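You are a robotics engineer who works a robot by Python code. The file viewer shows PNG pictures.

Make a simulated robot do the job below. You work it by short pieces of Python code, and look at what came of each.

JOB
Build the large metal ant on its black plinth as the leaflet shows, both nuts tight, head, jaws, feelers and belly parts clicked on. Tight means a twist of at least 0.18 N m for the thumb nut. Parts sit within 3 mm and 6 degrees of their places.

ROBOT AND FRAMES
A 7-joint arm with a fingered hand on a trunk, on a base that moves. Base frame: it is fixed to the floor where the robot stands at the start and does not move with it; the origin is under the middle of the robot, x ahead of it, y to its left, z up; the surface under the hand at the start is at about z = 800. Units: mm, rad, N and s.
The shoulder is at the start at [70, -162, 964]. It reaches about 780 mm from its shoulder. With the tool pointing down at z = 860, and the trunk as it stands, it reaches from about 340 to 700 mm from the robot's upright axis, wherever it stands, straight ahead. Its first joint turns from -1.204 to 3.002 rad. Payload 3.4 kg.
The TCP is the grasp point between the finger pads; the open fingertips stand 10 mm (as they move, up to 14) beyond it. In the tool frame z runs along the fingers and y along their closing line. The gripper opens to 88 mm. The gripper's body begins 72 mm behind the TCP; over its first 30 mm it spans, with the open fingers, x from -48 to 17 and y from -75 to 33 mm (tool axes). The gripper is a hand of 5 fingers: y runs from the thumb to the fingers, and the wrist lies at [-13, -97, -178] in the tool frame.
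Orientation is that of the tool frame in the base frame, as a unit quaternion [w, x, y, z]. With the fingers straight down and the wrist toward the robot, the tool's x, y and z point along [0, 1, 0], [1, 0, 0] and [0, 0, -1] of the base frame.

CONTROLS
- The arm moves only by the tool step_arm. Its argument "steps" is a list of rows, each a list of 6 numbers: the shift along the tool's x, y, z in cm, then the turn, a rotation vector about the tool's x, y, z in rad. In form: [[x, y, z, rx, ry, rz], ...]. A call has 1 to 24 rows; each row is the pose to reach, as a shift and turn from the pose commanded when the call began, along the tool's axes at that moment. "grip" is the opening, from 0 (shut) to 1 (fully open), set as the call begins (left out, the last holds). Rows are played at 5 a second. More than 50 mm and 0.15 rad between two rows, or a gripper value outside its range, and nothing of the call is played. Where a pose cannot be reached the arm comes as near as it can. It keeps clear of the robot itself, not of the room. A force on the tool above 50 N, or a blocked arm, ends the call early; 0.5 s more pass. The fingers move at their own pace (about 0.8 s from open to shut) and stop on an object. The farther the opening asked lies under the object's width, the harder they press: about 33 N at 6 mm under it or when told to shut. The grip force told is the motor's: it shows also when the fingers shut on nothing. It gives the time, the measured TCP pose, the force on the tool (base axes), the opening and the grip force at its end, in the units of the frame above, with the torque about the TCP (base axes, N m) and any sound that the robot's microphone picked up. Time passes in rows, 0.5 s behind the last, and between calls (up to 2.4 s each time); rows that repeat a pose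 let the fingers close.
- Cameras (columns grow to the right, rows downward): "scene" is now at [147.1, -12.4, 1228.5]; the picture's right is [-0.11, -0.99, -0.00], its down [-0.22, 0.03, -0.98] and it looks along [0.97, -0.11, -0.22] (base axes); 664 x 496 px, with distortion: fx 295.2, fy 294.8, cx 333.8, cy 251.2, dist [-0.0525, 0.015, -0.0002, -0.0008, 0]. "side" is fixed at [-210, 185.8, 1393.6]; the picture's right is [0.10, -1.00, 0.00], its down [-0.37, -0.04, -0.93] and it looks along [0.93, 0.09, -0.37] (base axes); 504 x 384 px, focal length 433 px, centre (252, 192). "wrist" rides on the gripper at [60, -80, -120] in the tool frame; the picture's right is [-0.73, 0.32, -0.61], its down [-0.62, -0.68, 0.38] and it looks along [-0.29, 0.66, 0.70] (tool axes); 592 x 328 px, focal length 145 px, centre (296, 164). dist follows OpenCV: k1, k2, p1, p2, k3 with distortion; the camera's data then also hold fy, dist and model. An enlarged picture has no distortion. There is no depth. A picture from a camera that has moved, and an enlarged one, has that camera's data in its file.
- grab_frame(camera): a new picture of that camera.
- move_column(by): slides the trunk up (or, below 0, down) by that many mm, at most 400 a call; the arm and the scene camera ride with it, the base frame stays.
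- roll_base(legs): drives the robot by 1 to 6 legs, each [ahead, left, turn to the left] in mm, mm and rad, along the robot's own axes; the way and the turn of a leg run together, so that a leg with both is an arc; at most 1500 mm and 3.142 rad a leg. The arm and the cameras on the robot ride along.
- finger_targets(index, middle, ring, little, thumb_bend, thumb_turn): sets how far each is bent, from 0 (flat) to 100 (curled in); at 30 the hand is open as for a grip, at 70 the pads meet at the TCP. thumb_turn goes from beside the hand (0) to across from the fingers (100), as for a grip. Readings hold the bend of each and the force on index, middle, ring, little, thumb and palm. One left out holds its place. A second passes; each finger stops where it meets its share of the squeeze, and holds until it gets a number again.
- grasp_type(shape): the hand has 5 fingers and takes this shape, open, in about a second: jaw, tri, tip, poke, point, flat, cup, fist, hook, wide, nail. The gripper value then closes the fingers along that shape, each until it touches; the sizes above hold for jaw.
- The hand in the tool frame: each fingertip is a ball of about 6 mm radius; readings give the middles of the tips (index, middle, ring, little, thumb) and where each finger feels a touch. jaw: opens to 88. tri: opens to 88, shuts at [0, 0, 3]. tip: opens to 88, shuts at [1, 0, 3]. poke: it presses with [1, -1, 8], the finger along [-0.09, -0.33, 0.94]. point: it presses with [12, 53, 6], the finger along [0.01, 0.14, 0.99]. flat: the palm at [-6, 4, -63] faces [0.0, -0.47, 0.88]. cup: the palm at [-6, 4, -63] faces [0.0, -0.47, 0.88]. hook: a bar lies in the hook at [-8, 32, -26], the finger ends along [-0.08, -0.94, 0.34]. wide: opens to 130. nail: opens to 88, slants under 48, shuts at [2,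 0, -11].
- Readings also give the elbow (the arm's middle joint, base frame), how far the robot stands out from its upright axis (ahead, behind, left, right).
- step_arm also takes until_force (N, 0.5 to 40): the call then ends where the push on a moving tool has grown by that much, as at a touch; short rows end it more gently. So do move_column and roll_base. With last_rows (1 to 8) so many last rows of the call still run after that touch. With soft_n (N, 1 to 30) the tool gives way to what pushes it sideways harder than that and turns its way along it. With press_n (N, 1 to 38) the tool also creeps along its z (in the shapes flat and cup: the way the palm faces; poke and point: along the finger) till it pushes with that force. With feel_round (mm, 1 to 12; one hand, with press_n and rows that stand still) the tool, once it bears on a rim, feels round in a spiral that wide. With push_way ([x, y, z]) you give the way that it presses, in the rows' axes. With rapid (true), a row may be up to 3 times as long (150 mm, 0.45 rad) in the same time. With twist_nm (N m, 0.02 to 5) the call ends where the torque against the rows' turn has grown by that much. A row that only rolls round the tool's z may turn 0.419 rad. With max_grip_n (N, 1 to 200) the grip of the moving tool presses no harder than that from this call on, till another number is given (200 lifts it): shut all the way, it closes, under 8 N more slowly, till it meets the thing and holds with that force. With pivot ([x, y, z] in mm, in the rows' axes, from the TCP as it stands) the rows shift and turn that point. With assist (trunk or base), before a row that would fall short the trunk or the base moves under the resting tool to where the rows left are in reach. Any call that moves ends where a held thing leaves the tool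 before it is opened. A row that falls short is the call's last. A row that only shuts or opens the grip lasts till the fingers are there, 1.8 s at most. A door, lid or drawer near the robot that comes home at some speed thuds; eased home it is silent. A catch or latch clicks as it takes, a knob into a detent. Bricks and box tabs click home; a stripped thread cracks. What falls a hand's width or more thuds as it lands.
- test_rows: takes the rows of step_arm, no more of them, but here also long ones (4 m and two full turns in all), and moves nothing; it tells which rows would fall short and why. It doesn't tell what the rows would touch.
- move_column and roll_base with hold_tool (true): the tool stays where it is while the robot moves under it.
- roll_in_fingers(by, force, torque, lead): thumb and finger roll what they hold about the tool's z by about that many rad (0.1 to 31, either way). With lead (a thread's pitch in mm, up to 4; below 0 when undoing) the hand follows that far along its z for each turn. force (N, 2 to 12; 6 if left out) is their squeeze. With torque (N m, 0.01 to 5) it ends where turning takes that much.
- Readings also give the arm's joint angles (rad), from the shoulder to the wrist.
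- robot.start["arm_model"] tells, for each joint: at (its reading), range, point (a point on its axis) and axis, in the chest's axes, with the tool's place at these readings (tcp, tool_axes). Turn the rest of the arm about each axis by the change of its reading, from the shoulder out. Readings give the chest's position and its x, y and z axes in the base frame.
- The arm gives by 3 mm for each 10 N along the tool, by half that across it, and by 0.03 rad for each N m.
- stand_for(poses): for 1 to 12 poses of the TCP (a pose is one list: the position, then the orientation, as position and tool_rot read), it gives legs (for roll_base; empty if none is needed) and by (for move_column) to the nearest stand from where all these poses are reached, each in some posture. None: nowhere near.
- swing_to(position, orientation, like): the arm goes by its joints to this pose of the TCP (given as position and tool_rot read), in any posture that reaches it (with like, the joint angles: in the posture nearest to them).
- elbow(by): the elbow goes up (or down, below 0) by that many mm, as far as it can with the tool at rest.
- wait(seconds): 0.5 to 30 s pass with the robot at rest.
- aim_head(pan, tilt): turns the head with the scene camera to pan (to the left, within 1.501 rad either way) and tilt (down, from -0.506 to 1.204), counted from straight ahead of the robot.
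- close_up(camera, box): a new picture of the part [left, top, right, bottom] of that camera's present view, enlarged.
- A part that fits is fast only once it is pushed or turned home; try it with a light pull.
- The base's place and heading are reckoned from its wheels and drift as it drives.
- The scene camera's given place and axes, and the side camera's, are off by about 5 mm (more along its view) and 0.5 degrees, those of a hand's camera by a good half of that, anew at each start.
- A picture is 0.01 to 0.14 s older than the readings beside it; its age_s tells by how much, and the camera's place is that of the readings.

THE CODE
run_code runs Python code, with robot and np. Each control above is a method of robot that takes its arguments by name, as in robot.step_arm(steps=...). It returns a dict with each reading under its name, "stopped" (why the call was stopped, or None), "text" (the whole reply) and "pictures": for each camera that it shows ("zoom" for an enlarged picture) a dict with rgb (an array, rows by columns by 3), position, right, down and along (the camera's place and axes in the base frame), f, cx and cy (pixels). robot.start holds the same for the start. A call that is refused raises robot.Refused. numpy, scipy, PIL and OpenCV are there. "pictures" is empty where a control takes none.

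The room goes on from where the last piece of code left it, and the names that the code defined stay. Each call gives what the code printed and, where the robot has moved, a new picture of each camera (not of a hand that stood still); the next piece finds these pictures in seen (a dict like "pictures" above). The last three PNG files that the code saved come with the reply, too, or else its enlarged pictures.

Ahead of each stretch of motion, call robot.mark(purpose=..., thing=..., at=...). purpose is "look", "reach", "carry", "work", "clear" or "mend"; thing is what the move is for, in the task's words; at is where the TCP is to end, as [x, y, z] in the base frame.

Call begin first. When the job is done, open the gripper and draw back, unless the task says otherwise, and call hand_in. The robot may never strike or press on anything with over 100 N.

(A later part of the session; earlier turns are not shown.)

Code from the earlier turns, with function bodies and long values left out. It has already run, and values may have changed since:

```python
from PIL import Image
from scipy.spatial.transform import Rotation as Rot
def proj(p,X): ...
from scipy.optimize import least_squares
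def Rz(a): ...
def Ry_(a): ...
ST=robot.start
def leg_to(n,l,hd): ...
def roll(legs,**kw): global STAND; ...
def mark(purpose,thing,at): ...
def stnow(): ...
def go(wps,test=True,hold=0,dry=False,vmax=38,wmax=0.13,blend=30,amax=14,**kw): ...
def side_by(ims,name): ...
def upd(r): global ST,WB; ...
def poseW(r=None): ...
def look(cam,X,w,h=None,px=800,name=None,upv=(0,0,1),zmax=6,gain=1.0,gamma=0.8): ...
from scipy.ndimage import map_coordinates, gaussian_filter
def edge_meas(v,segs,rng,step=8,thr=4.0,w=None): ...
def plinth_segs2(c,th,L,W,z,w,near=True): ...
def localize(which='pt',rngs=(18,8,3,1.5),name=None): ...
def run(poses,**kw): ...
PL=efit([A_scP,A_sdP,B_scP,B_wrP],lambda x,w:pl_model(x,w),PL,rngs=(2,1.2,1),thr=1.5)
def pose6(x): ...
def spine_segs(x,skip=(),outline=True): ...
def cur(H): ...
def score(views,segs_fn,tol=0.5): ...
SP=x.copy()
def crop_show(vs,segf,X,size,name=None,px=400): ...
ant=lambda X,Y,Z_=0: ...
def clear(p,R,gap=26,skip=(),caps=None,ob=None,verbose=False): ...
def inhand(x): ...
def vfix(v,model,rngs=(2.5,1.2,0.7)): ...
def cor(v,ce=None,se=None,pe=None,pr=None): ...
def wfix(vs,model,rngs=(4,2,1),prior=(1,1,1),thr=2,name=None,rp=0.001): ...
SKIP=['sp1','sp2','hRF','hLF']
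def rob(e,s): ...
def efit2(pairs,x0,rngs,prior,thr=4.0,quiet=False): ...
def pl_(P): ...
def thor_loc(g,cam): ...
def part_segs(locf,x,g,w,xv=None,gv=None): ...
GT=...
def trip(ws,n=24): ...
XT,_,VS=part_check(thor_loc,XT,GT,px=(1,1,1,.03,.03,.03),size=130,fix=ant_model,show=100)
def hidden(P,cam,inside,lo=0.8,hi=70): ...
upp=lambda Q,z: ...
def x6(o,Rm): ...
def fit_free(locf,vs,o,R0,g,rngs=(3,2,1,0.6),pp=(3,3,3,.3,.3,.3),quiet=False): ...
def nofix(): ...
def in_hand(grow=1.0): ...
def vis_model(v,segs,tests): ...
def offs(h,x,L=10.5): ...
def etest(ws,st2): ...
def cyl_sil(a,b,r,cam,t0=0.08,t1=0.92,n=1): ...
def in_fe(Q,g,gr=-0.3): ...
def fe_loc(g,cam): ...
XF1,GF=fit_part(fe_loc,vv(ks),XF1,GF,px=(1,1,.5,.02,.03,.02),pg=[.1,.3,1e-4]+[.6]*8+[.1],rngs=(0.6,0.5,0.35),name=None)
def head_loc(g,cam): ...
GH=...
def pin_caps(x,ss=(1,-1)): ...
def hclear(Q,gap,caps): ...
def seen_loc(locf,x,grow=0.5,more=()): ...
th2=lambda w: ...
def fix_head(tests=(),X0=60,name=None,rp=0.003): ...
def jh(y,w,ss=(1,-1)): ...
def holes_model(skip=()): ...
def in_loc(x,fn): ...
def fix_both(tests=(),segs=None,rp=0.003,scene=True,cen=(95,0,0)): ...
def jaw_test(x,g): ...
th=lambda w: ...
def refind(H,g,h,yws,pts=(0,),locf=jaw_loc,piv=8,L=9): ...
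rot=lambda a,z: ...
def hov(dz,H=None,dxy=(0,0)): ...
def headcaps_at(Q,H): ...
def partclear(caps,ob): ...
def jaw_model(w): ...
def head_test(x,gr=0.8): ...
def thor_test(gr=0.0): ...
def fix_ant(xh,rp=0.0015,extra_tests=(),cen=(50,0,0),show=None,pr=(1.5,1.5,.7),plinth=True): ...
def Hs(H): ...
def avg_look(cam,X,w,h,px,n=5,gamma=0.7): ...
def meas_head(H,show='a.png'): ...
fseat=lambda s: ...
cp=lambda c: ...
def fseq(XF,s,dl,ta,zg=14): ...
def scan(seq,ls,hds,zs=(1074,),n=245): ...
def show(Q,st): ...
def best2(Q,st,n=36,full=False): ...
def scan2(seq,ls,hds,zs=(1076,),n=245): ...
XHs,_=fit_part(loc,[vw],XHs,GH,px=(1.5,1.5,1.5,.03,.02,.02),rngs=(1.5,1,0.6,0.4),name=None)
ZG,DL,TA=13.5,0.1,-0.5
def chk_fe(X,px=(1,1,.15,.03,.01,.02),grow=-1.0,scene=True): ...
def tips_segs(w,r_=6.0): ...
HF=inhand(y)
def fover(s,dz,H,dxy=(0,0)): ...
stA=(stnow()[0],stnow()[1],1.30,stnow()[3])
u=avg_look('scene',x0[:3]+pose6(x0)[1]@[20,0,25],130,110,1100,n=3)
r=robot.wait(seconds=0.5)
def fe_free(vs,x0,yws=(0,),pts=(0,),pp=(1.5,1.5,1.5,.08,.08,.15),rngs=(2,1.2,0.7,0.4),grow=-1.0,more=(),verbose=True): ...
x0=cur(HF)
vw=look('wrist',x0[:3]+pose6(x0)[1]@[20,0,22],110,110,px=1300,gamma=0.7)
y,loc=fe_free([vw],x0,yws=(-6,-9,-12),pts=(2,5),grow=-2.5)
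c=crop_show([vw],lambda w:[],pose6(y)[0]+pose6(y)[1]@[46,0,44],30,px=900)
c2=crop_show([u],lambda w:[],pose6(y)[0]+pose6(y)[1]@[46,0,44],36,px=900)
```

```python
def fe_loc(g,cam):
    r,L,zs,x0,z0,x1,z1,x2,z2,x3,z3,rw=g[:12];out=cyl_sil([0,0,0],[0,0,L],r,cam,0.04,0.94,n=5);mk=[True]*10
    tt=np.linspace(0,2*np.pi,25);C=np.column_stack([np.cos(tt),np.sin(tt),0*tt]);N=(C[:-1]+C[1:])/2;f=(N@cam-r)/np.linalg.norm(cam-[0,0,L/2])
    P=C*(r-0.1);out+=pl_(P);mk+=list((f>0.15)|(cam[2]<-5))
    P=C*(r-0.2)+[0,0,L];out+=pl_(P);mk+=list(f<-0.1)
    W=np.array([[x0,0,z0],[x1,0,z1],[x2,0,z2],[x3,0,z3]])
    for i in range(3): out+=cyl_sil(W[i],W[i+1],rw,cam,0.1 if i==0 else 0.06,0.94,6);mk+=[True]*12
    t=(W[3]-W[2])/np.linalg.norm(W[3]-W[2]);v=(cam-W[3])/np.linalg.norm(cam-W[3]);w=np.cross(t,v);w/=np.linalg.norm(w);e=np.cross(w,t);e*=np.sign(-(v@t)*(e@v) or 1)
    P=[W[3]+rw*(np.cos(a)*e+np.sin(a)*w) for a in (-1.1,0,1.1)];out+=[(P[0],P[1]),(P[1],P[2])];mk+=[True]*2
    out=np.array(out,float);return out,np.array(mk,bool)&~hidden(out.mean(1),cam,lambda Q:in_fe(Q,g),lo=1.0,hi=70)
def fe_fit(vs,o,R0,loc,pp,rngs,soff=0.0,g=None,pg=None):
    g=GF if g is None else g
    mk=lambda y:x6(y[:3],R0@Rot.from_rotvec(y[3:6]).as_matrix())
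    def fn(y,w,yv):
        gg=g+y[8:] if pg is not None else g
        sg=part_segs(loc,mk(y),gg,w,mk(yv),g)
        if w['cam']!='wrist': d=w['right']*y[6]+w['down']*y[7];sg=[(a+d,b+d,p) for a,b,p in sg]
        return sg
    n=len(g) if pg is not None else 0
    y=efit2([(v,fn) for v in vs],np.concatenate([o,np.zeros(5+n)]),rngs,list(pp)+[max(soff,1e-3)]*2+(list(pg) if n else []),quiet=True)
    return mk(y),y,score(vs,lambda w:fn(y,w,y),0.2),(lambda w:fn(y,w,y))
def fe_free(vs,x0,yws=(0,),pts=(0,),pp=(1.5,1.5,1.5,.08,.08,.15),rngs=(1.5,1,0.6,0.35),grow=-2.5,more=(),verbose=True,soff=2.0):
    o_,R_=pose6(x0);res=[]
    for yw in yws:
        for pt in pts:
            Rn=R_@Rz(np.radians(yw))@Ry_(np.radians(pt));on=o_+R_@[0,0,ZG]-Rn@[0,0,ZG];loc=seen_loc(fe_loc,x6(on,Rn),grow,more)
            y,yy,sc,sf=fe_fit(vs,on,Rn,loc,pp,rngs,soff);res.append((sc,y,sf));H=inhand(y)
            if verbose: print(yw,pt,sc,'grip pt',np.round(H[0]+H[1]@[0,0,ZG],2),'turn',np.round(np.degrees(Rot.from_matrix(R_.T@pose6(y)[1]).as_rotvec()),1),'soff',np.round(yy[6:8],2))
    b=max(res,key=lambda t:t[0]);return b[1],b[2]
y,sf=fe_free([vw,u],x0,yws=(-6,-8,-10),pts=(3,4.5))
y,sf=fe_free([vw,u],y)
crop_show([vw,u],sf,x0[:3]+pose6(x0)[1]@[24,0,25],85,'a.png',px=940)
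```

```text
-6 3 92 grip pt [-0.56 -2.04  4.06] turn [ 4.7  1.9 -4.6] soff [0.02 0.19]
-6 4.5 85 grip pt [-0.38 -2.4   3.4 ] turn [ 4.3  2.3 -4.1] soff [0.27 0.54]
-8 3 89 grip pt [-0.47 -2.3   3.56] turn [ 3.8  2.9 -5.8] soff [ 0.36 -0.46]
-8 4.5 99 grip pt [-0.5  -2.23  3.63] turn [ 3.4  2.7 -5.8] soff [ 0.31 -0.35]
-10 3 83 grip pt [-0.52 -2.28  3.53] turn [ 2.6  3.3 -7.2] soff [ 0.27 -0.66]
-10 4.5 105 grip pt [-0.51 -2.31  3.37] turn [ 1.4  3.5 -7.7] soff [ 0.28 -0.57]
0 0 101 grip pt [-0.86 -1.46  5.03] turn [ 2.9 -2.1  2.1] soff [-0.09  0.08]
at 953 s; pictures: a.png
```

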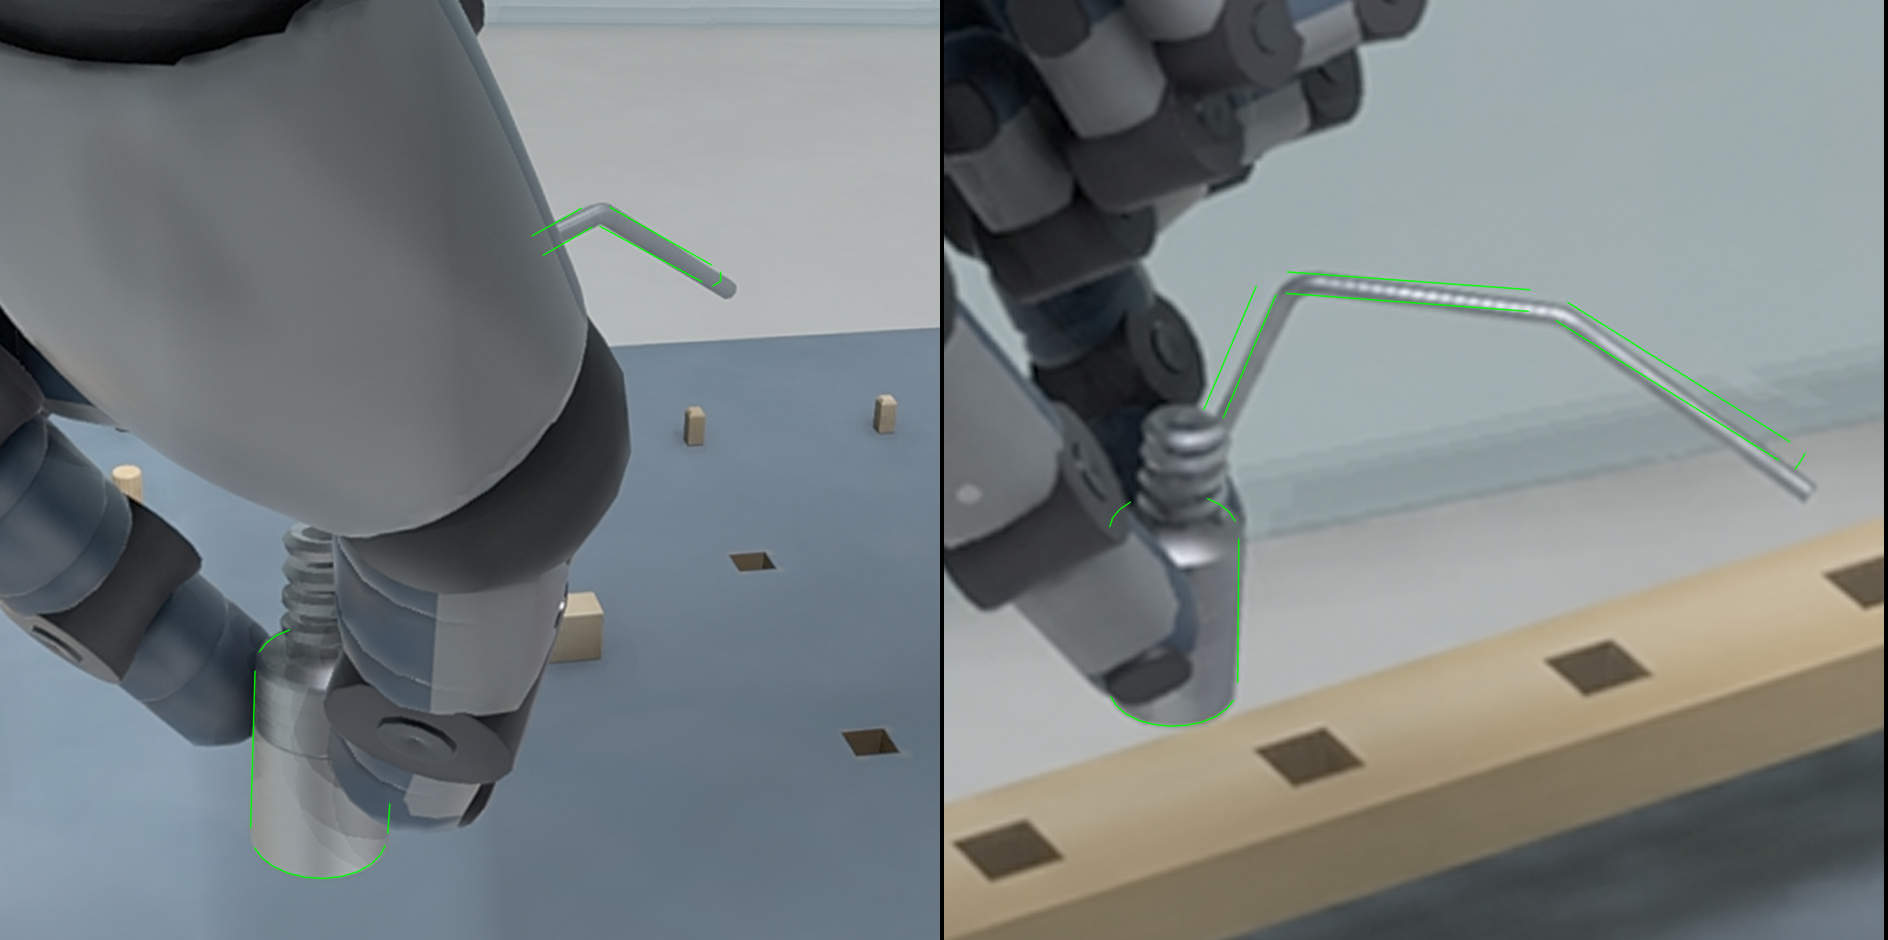

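```python
def wire_pts(g): return np.array([[g[3],0,g[4]],[g[5],0,g[6]],[g[7],0,g[8]],[g[9],0,g[10]]])
def wire_meas(v,x,g,rng,tests,thr=9):
    w=cor(v);o,R_=pose6(x);W=wire_pts(g)@R_.T+o
    if 'g' not in v: v['g']=gaussian_filter(v['rgb'].astype(np.float32),(1,1,0))
    G=v['g'];Hh,Ww=G.shape[:2];out=[]
    def prof(pts):
        if pts.min()<1 or pts[...,0].max()>Ww-2 or pts[...,1].max()>Hh-2: return None
        return np.stack([map_coordinates(G[...,k],[pts[...,1],pts[...,0]],order=1).mean(1) for k in range(3)],1)
    for i in range(3):
        a,b=proj(w,W[i:i+2]);L=np.linalg.norm(b-a);tg=(b-a)/L;nr=np.array([-tg[1],tg[0]])
        for t in np.linspace(0.2,0.85,9):
            P=W[i]*(1-t)+W[i+1]*t
            if any(hidden(P[None],w['position'],T,lo=1.5,hi=110)[0] for T in tests): continue
            sc=v['f']/np.linalg.norm(P-w['position']);c=proj(w,P)[0];s=np.arange(-(rng+1.8),rng+1.81,0.05)
            pr=prof(c+s[:,None,None]*sc*nr+np.array([-2,0,2])[None,:,None]*tg)
            if pr is None or pr.sum(1).min()<3: continue
            A,B=pr[:6].mean(0),pr[-6:].mean(0)
            if np.abs(A-B).max()>30 or pr[:8].std(0).max()>4 or pr[-8:].std(0).max()>4: continue
            dA=np.abs(pr-A).max(1);dB=np.abs(pr-B).max(1);m=np.minimum(dA,dB).max()
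            if m<thr*1.5: continue
            T=max(thr,0.35*m);l=s[np.argmax(dA>T)];h=s[len(s)-1-np.argmax(dB[::-1]>T)]
            if 1.2<h-l<2.7: out.append((i,t,c+(l+h)/2*sc*nr,nr,sc))
    if sum(a[0]==2 for a in out)>=3:
        a,b=proj(w,W[2:4]);tg=(b-a)/np.linalg.norm(b-a);nr=np.array([-tg[1],tg[0]]);sc=out[-1][4];off=(out[-1][2]-b)@nr;s=np.arange(-rng-2,rng+2.5,0.05)
        pr=prof(b+off*nr+s[:,None,None]*sc*tg+np.array([-.5,0,.5])[None,:,None]*sc*nr)
        if pr is not None:
            B=pr[-6:].mean(0);dB=np.abs(pr-B).max(1)
            if pr[-10:].std(0).max()<4 and dB.max()>thr*1.5:
                h=s[len(s)-1-np.argmax(dB[::-1]>max(thr,0.35*dB.max()))];t3=(W[3]-W[2])/np.linalg.norm(W[3]-W[2]);vv=(w['position']-W[3])/np.linalg.norm(w['position']-W[3])
                out+=[(2,1.0,b+(h-g[11]*abs(t3@vv)*0.85)*sc*tg,tg,sc)]*3
    return out
def sock_only(g,cam):
    o,m=fe_loc(g,cam);m=m.copy();m[-38:]=False;return o,m
def fe_fit2(vs,x0,g=None,pp=(1.5,1.5,1.5,.1,.1,.2),soff=2.0,rngs=(2.5,1.5,0.8,0.5),grow=-2.0,more=(),pg=1e-3,verbose=True):
    g=GF.copy() if g is None else g;o0,R0=pose6(x0);y=np.zeros(16);tests=[in_hand(grow+1.0)]+list(more);loc=seen_loc(sock_only,x0,grow,more)
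    mk=lambda y:x6(o0+y[:3]+R0@[0,0,ZG]-R0@Rot.from_rotvec(y[3:6]).as_matrix()@[0,0,ZG],R0@Rot.from_rotvec(y[3:6]).as_matrix())
    def gg(y): h=g.copy();h[3:11]+=y[8:];return h
    def xs(y,w):
        x=mk(y)
        if w['cam']!='wrist': x[:3]+=w['right']*y[6]+w['down']*y[7]
        return x
    prior=np.array(list(pp)+[max(soff,1e-3)]*2+[pg]*8)
    for rg in rngs:
        yv=y.copy();ms=[]
        for v in vs:
            w=cor(v);sc=v['f']/np.linalg.norm(o0-w['position']);sg=part_segs(loc,xs(y,w),g,w,xs(yv,w))
            ms.append((w,sc,edge_meas(v,sg,max(2,min(rg,1.5)*sc),thr=3.0,w=w),wire_meas(v,xs(y,w),gg(y),rg,tests)))
        def res(y,s=None):
            out=[]
            for w,sc,m,wm in ms:
                x=xs(y,w);sg=part_segs(loc,x,g,w,xs(yv,w));o,R_=pose6(x);W=wire_pts(gg(y))@R_.T+o
                if m: out.append(((proj(w,np.array([sg[i][0]*(1-t)+sg[i][1]*t for i,t,_,_ in m]))-np.array([a[2] for a in m]))*np.array([a[3] for a in m])).sum(1)/sc)
                if wm: out.append(((proj(w,np.array([W[a[0]]*(1-a[1])+W[a[0]+1]*a[1] for a in wm]))-np.array([a[2] for a in wm]))*np.array([a[3] for a in wm])).sum(1)/np.array([a[4] for a in wm]))
            e=np.concatenate(out);return out if s is None else np.concatenate([rob(e,s),y/prior*0.2])
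        y=least_squares(res,y,args=(max(0.2,rg/3),),x_scale=prior,max_nfev=15).x
    x=mk(y);H=inhand(x)
    if verbose: print('n/rms',[(len(e),round(float(np.sqrt(np.mean(e**2))),2)) for e in res(y)],'grip pt',np.round(H[0]+H[1]@[0,0,ZG],2),'turn',np.round(np.degrees(y[3:6]),1),'soff',np.round(y[6:8],2),'dg',np.round(y[8:],2) if pg>0.01 else '')
    def sf(w):
        xx=xs(y,w);o,R_=pose6(xx);W=wire_pts(gg(y))@R_.T+o;return part_segs(loc,xx,g,w)+[(W[i],W[i+1],0) for i in range(3)]
    return x,sf,gg(y)
vw=look('wrist',x0[:3]+pose6(x0)[1]@[20,0,22],110,110,px=1300,gamma=0.7);u=avg_look('scene',x0[:3]+pose6(x0)[1]@[25,0,25],110,90,1100,n=3)
o_,R_=pose6(x0);Rn=R_@Rz(np.radians(-8))@Ry_(np.radians(3.3));x1=x6(o_+R_@[0,0,ZG]-Rn@[0,0,ZG],Rn)
y,sf,_=fe_fit2([vw,u],x1);y,sf,_=fe_fit2([vw,u],y);y,sf,g2=fe_fit2([vw,u],y,pg=0.3)
print(np.round(np.degrees(Rot.from_matrix(R_.T@pose6(y)[1]).as_rotvec()),1))
crop_show([vw,u],sf,x0[:3]+pose6(x0)[1]@[24,0,25],85,'a.png',px=940)
```

```text
n/rms [(39, 0.08), (12, 0.04), (41, 0.13), (30, 0.06)] grip pt [-0.45 -2.45  3.14] turn [1.2 0.5 0.5] soff [1.96 0.68] dg 
n/rms [(39, 0.08), (12, 0.04), (41, 0.13), (30, 0.07)] grip pt [-0.45 -2.44  3.14] turn [0. 0. 0.] soff [1.96 0.68] dg 
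n/rms [(37, 0.06), (12, 0.02), (40, 0.12), (30, 0.04)] grip pt [-0.56 -2.24  3.51] turn [ 0.3 -0.1  0.1] soff [1.64 0.57] dg [ 0.04 -0.01  0.1   0.13 -0.09  0.13  0.2   0.06]
[ 1.8  3.6 -7.4]
at 953 s; pictures: a.png
```

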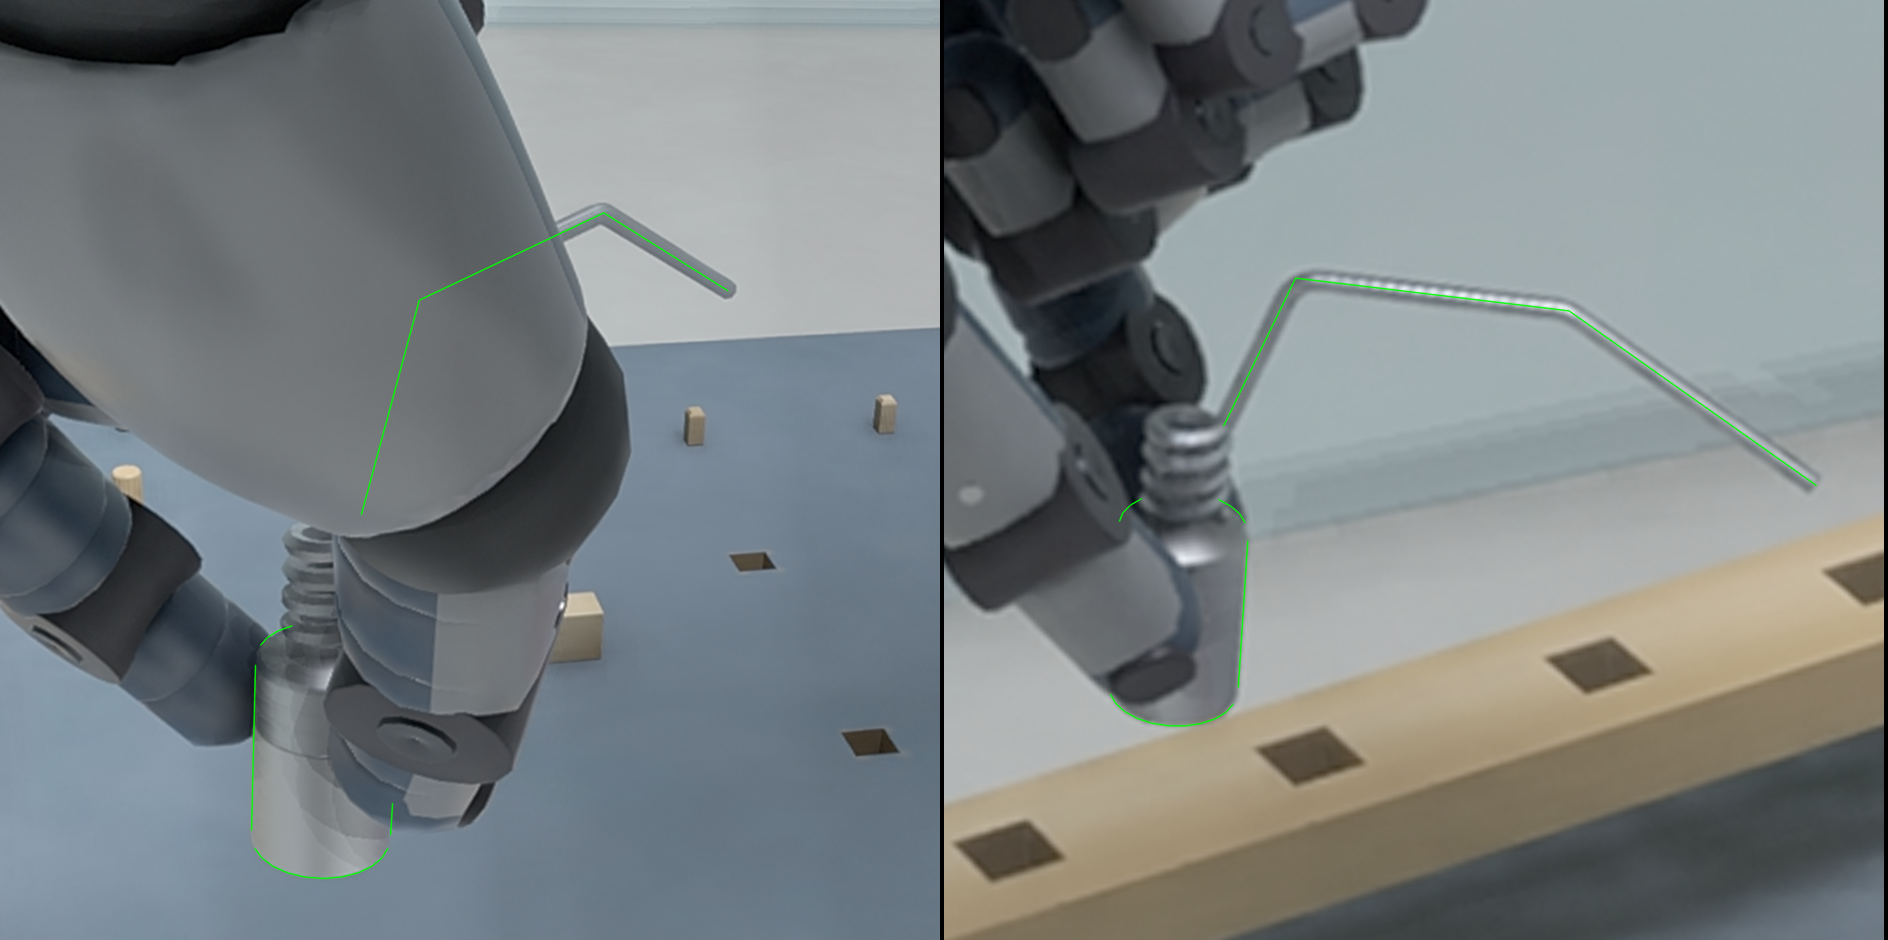

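```python
y,sf,_=fe_fit2([vw,u],y);HF=inhand(y)
seq=[fover(1,z,HF) for z in (40,20,0,-4)];print([best2(Q,stA) for Q in seq],etest(seq,stA))
print(leg_to(*stA[:3]))
mark('carry','feelers',fover(1,0,HF)[0])
r=roll([[0.,0.,float(stA[2]-stnow()[2])]])
print(ST['fingertips'])
vs=localize('p',rngs=(10,6,3,1.5))
print(poseW()[0],fover(1,52,HF)[0])
```

```text
n/rms [(39, 0.08), (12, 0.03), (41, 0.13), (30, 0.07)] grip pt [-0.46 -2.43  3.17] turn [-0.4  0.1 -0.1] soff [1.93 0.67] dg 
[0.24, 0.25, 0.26, 0.27] ok
[-1.1519575403603817e-14, 2.6091679475394298e-14, 0.2899394553481145]
stopped: no | time_s=954.9 force=[0.2, -0.4, 0.2] gripper_width=5.7 finger forces=[2.8, 0.0, 0.0, 0.0, 2.9, 0.0] joint angles=[-0.56, 2.27, -0.06, 1.46, 1.5, -1.25, 1.3] elbow [ 688.  207. 1230.]
   > touch: [[0.8, 4.0, 5.6], -, -, -, [-0.1, -7.5, 4.1]]
stand 13 [247.63 255.54   0.  ] 1.2970605446518855
[[1.0, 7.2, 4.9], [-7.0, -3.2, -45.7], [-21.5, -5.1, -50.7], [-29.2, -5.6, -56.1], [-0.2, -11.3, 3.0]]
efit n 61 median 0.03 inliers 0.77 | stand 13 change [-0.06  1.85] 0.18838283990881208 base [247.66 255.16   0.  ] 1.3003484454625518
[818.66 543.18 949.67] [822.89 552.54 949.32]
at 955 s; pictures: scene, wrist, side, 7164_zoom.png, 7165_zoom.png, 7166_zoom.png
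```

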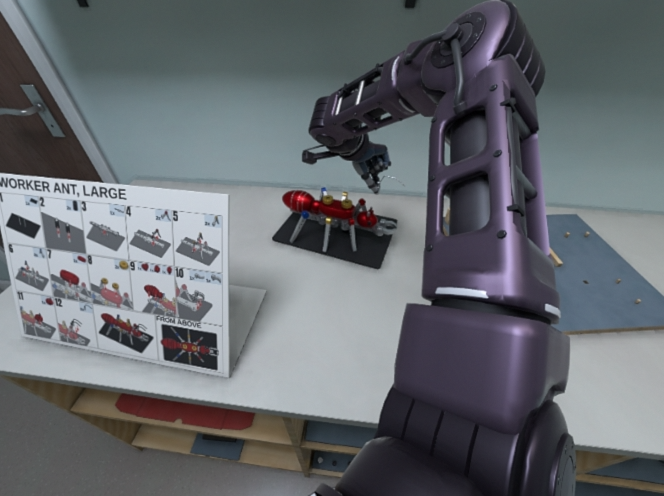

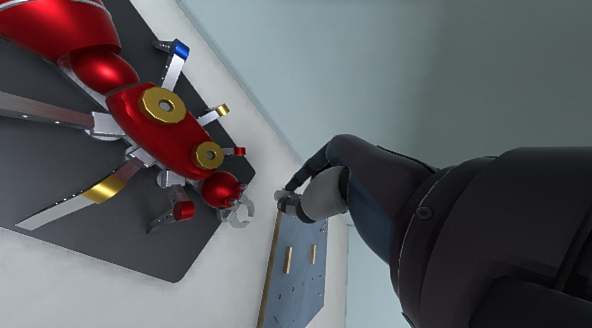

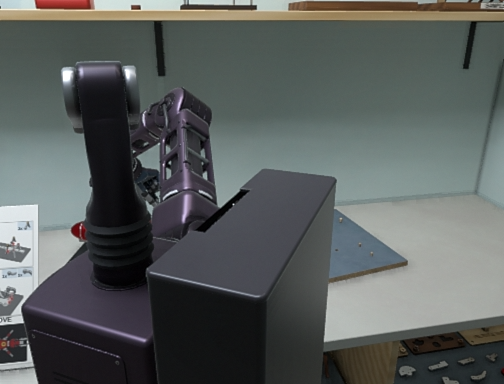

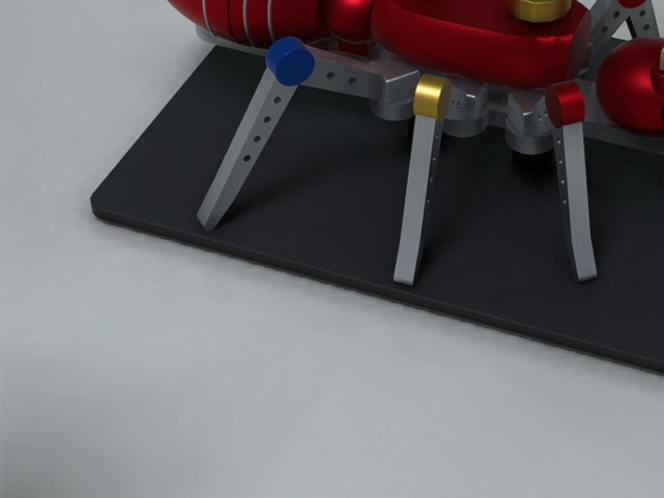

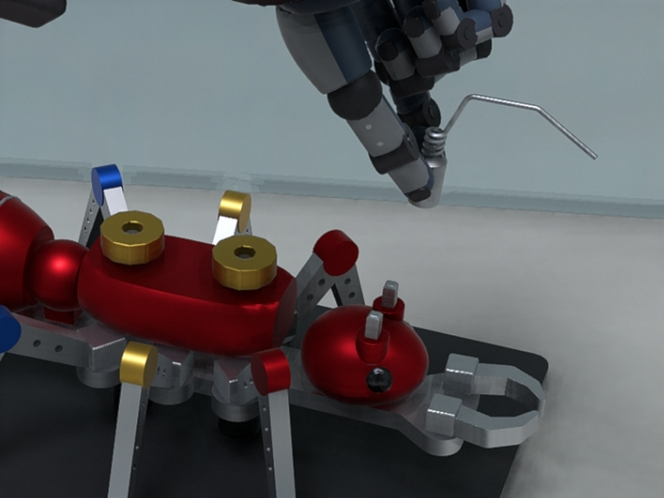

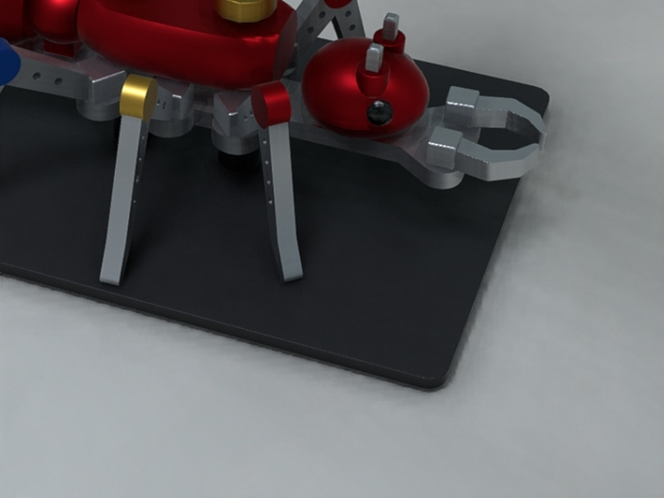

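```python
def fe_test(x,gr=0.6):
    def T(L):
        W=wire_pts(GF);d=np.full(len(L),9.)
        for i in range(3):
            a,b=W[i],W[i+1];t=np.clip((L-a)@(b-a)/((b-a)@(b-a)),0,1);d=np.minimum(d,np.linalg.norm(L-a-t[:,None]*(b-a),axis=1))
        return in_fe(L,GF,gr)|(d<1+gr)
    return in_loc(x,T)
DONEF=[]
def fix_head(x0):
    nofix();tests=[in_hand(0.5),fe_test(x0,1.5)]+[fe_test(a) for a in DONEF]
    v=look('wrist',ant(50,0,10),240,220,px=1400,gamma=0.7)
    segs=vis_model(v,spine_segs(SP,skip=SKIP)+part_segs(thor_loc,XT,GT,cor(v))+plinth_segs2(PL[:2],PL[2],PL[3],PL[4],PL[5],cor(v),False),tests+[head_test(XHs,1.0)])(None)
    hs=vis_model(v,part_segs(head_loc,XHs,GH,cor(v)),tests)(None)
    wfix([v],lambda w:segs+hs*2,rngs=(5,3,2,1.2,0.8,0.5),prior=(2,2,1),rp=0.002)
    vw=look('wrist',x0[:3]+pose6(x0)[1]@[12,0,12],125,125,px=1500,gamma=0.7)
    hw=vis_model(vw,part_segs(head_loc,XHs,GH,cor(vw))+sum([part_segs(sock_only,a,GF,cor(vw)) for a in DONEF],[]),tests[:2])(None)
    wfix([vw],lambda w:hw,rngs=(1,0.6,0.4),prior=(.3,.3,.3),rp=0.0003)
    u=avg_look('scene',x0[:3]+pose6(x0)[1]@[18,0,8],130,130,1300,n=4)
    hu=vis_model(u,part_segs(head_top,XHs,GH,cor(u)),tests)(None);print('scene fix',vfix(u,lambda w:hu,rngs=(3,2,1.2,0.7,0.4)))
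    return vw,u,(lambda w:hw if w['cam']=='wrist' else hu)
def head_top(g,cam):
    o,m=head_loc(g,cam);return o,m&(o.mean(1)[:,2]>27.5)&(np.hypot(o.mean(1)[:,0]-g[5],np.abs(o.mean(1)[:,1])-g[6])<7)
def meas_fe(s,H,turn=(0,0),soff=0.4,size=70,fix=None):
    x0=cur(H);vw,u,md=fix or fix_head(x0);x0=cur(H);o_,R_=pose6(x0);Rn=R_@Rz(np.radians(turn[0]))@Ry_(np.radians(turn[1]));x0=x6(o_+R_@[0,0,ZG]-Rn@[0,0,ZG],Rn)
    more=[fe_test(a) for a in DONEF]
    x,sf,_=fe_fit2([vw,u],x0,soff=1.5,more=more,rngs=(4,2.5,1.5,0.8));x,sf,_=fe_fit2([vw,u],x,soff=soff,rngs=(1,0.6,0.4),more=more);offs(fseat(s),x,0)
    c=x[:3]+pose6(x)[1]@[0,0,-2]
    a=crop_show([vw,u],lambda w:sf(w)+md(w),x[:3]+pose6(x)[1]@[18,0,14],105,px=620);b=crop_show([vw,u],lambda w:sf(w)+md(w),c,38,px=620);b2=crop_show([vw,u],lambda w:[],c,38,px=310)
    Image.fromarray(np.vstack([np.hstack([a,b2[:,:310].repeat(2,0).repeat(2,1)]),np.hstack([b,b2[:,310:].repeat(2,0).repeat(2,1)])])).save('a.png')
    return x,inhand(x)
x,H=meas_fe(1,HF,turn=(4,0))
```

```text
efit n 815 median 0.10 inliers 0.92 | hand pose fix [ 0.82 -0.63  0.37] [-0.03  0.28 -0.14] (was [ 0.39  0.15 -0.13] )
efit n 43 median 0.04 inliers 1.00 | hand pose fix [ 0.88 -0.63  0.56] [-0.03  0.28 -0.14] (was [ 0.82 -0.63  0.37] )
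scene fix [ 1.13 -0.73]
n/rms [(48, 0.1), (11, 0.06), (39, 0.17), (30, 0.08)] grip pt [-0.95 -2.19  3.29] turn [-0.6 -0.2 -0.2] soff [0.05 0.07] dg 
n/rms [(48, 0.1), (11, 0.05), (38, 0.1), (30, 0.08)] grip pt [-0.95 -2.18  3.3 ] turn [ 0. -0.  0.] soff [0.03 0.07] dg 
off seat [ 9.2  -3.97 53.07] peg tip [ 9.2  -3.97 53.07] deg about x,y,z [ 0.3  3.4 -4. ]
at 955 s; pictures: a.png
```

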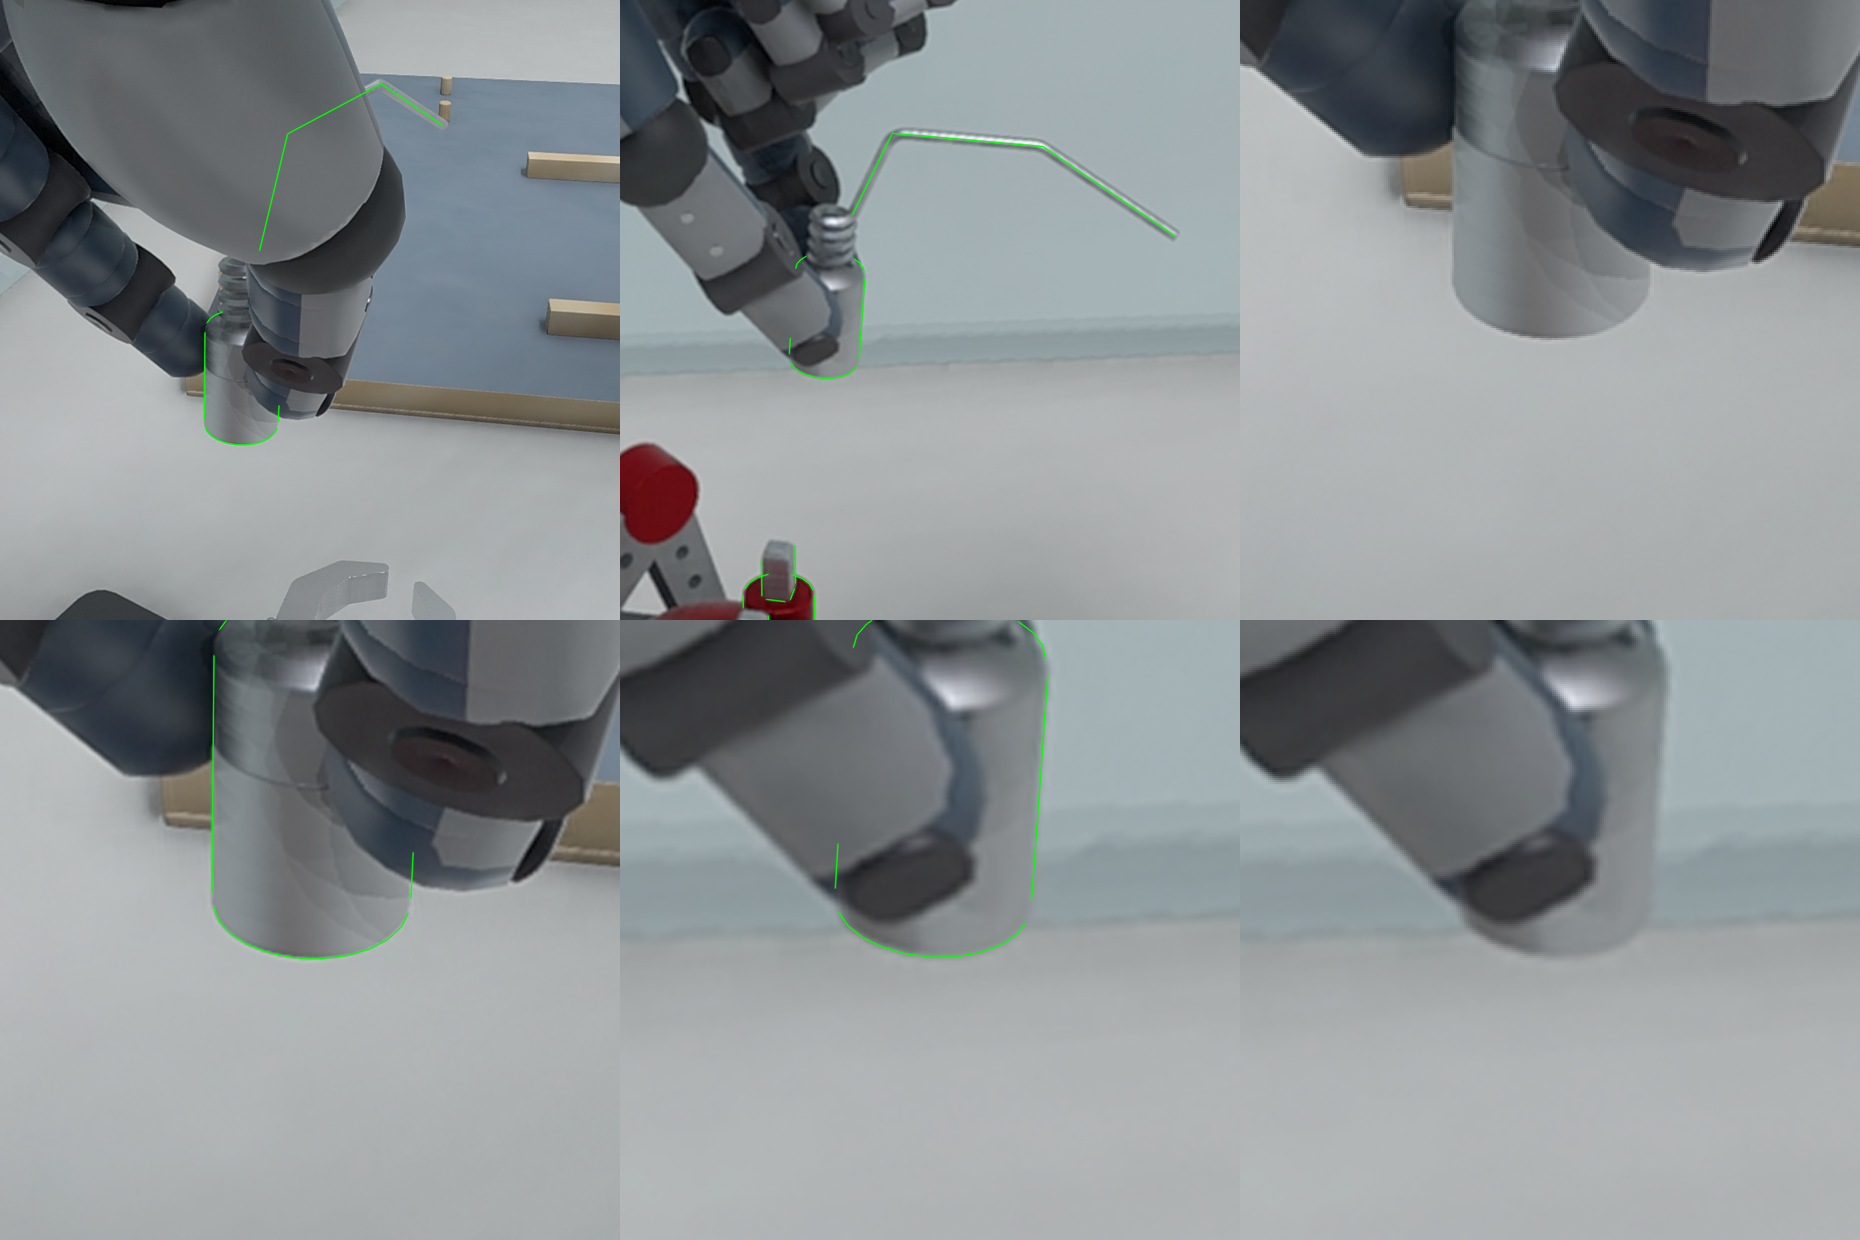

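```python
Q=fover(1,18,H);print(clear(*fover(1,0,H),gap=19,verbose=True),hclear(fover(1,0,H),19,cp(pin_caps(XHs,(-1,)))),trip([Q,fover(1,0,H)]))
r=go([upp(Q,10),Q],vmax=12,amax=5,wmax=0.05,blend=8,grip=0,max_grip_n=7.5,hold=1)
print(ST['fingertips'])
x,H=meas_fe(1,H)
```

```text
[(5.9, 'head'), (19.0, 'R2'), (27.8, 'nutF')] 3.1767273676610746 every row is in reach
stopped: no | time_s=956.3 force=[0.1, -0.5, -0.9] gripper_width=5.8 finger forces=[2.8, 0.0, 0.1, 0.0, 3.1, 0.0] joint angles=[-0.7, 2.27, -0.01, 1.42, 1.47, -1.19, 1.29] elbow [ 700.  229. 1211.]
   > touch: [[0.3, 4.3, 4.0], -, -, -, [-0.4, -7.3, 3.5]]
   at [822.11 553.67 915.66] off [-0.52  0.61  0.44] deg [ 0.29 -0.17  0.01]
[[1.0, 7.2, 4.9], [-7.0, -3.2, -45.7], [-21.5, -5.1, -50.7], [-29.2, -5.6, -56.1], [-0.2, -11.3, 3.0]]
efit n 858 median 0.10 inliers 0.96 | hand pose fix [ 0.37 -0.55  0.51] [ 0.04  0.28 -0.09] (was [-0.1  -0.28 -0.04] )
efit n 121 median 0.06 inliers 1.00 | hand pose fix [ 0.48 -0.65  0.51] [ 0.04  0.28 -0.09] (was [ 0.37 -0.55  0.51] )
scene fix [ 1.15 -0.63]
n/rms [(50, 0.07), (9, 0.04), (42, 0.12), (30, 0.11)] grip pt [-0.99 -2.2   3.33] turn [ 0.1 -0.   0.1] soff [-0.15 -0.23] dg 
n/rms [(50, 0.07), (9, 0.04), (41, 0.08), (30, 0.1)] grip pt [-0.99 -2.21  3.32] turn [-0.  0.  0.] soff [-0.15 -0.22] dg 
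off seat [-0.31  0.05 18.99] peg tip [-0.31  0.05 18.99] deg about x,y,z [0.  0.3 0. ]
at 956 s; pictures: scene, wrist, side, a.png
```

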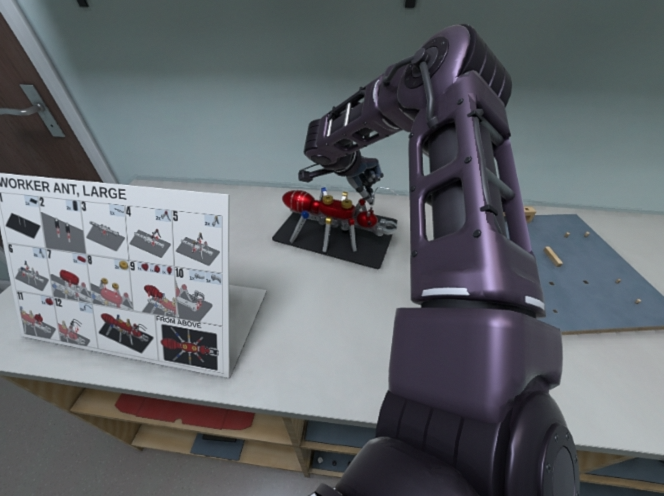

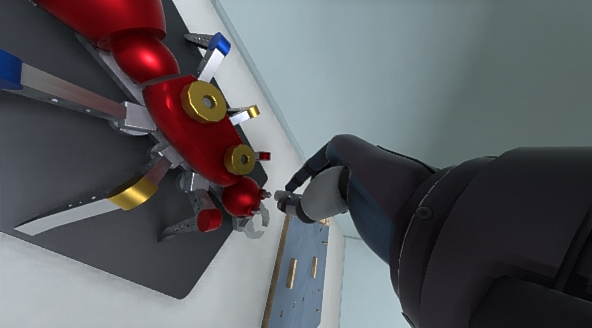

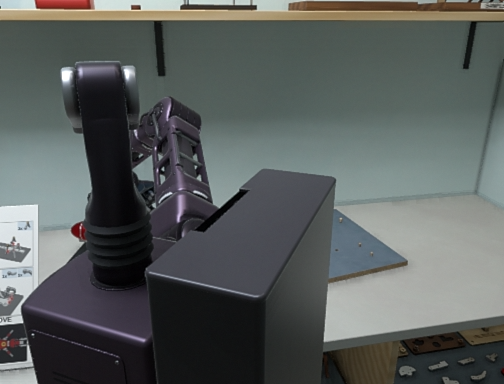

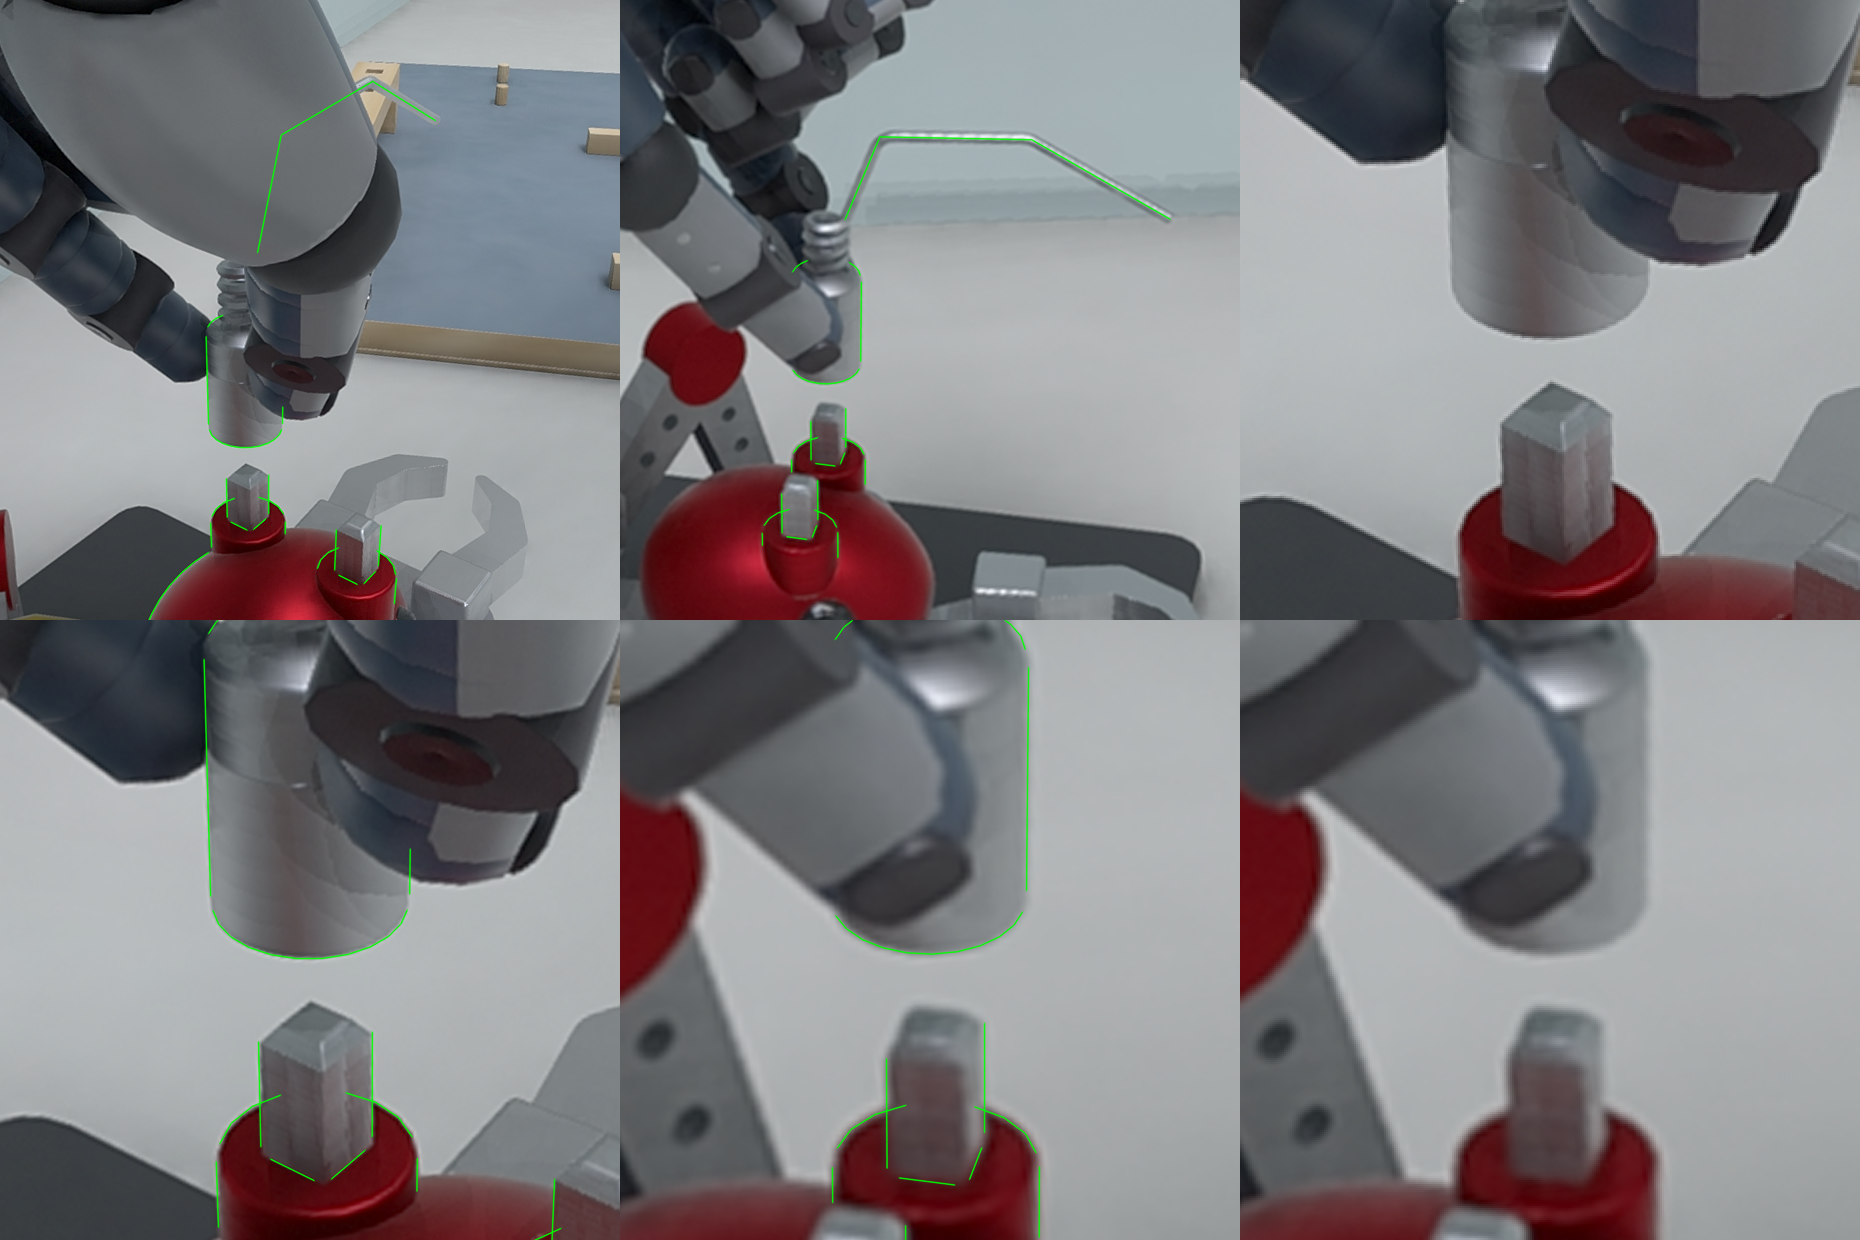

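```python
r=run([fover(1,z,H) for z in (16.5,14,12,10.5,9,7.5,6,4.5,3,1.8,0.8,0)],until_force=2.0)
print(ST['fingertips'])
x,H=meas_fe(1,H)
```

```text
stopped: stopped in row 12: the force on the tool | time_s=959.3 force=[-0.4, 0.4, 1.1] gripper_width=6.1 finger forces=[4.4, 0.0, 0.0, 0.0, 4.5, 0.0] joint angles=[-0.76, 2.27, -0.0, 1.42, 1.45, -1.17, 1.33] elbow [ 701.  234. 1201.]
   > touch: [[-0.2, 4.2, 3.2], -, -, -, [0.6, -6.7, 2.7]]
   at [821.71 552.84 897.76] off [-0.92 -0.37  0.55] deg [-0.23 -0.53  0.12]
[[1.0, 7.2, 4.9], [-7.1, -3.4, -46.7], [-21.7, -3.9, -52.2], [-30.5, -5.9, -56.6], [0.2, -11.1, 1.2]]
efit n 692 median 0.11 inliers 0.92 | hand pose fix [ 1.39 -0.42  0.41] [ 0.14  0.34 -0.15] (was [ 0.36 -0.29  0.06] )
efit n 98 median 0.09 inliers 1.00 | hand pose fix [ 1.5  -0.48  0.48] [ 0.14  0.34 -0.15] (was [ 1.39 -0.42  0.41] )
scene fix [ 1.09 -0.68]
n/rms [(50, 0.16), (8, 0.12), (36, 0.21), (30, 0.1)] grip pt [-0.91 -2.31  2.81] turn [-0.2 -0.2  0.1] soff [ 0.04 -0.21] dg 
n/rms [(50, 0.14), (9, 0.16), (34, 0.11), (30, 0.08)] grip pt [-0.91 -2.34  2.76] turn [0.1 0.  0.2] soff [ 0.05 -0.19] dg 
off seat [0.25 0.08 1.41] peg tip [0.25 0.08 1.41] deg about x,y,z [ 0.1 -0.3  0.2]
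at 959 s; pictures: scene, wrist, side, a.png
```

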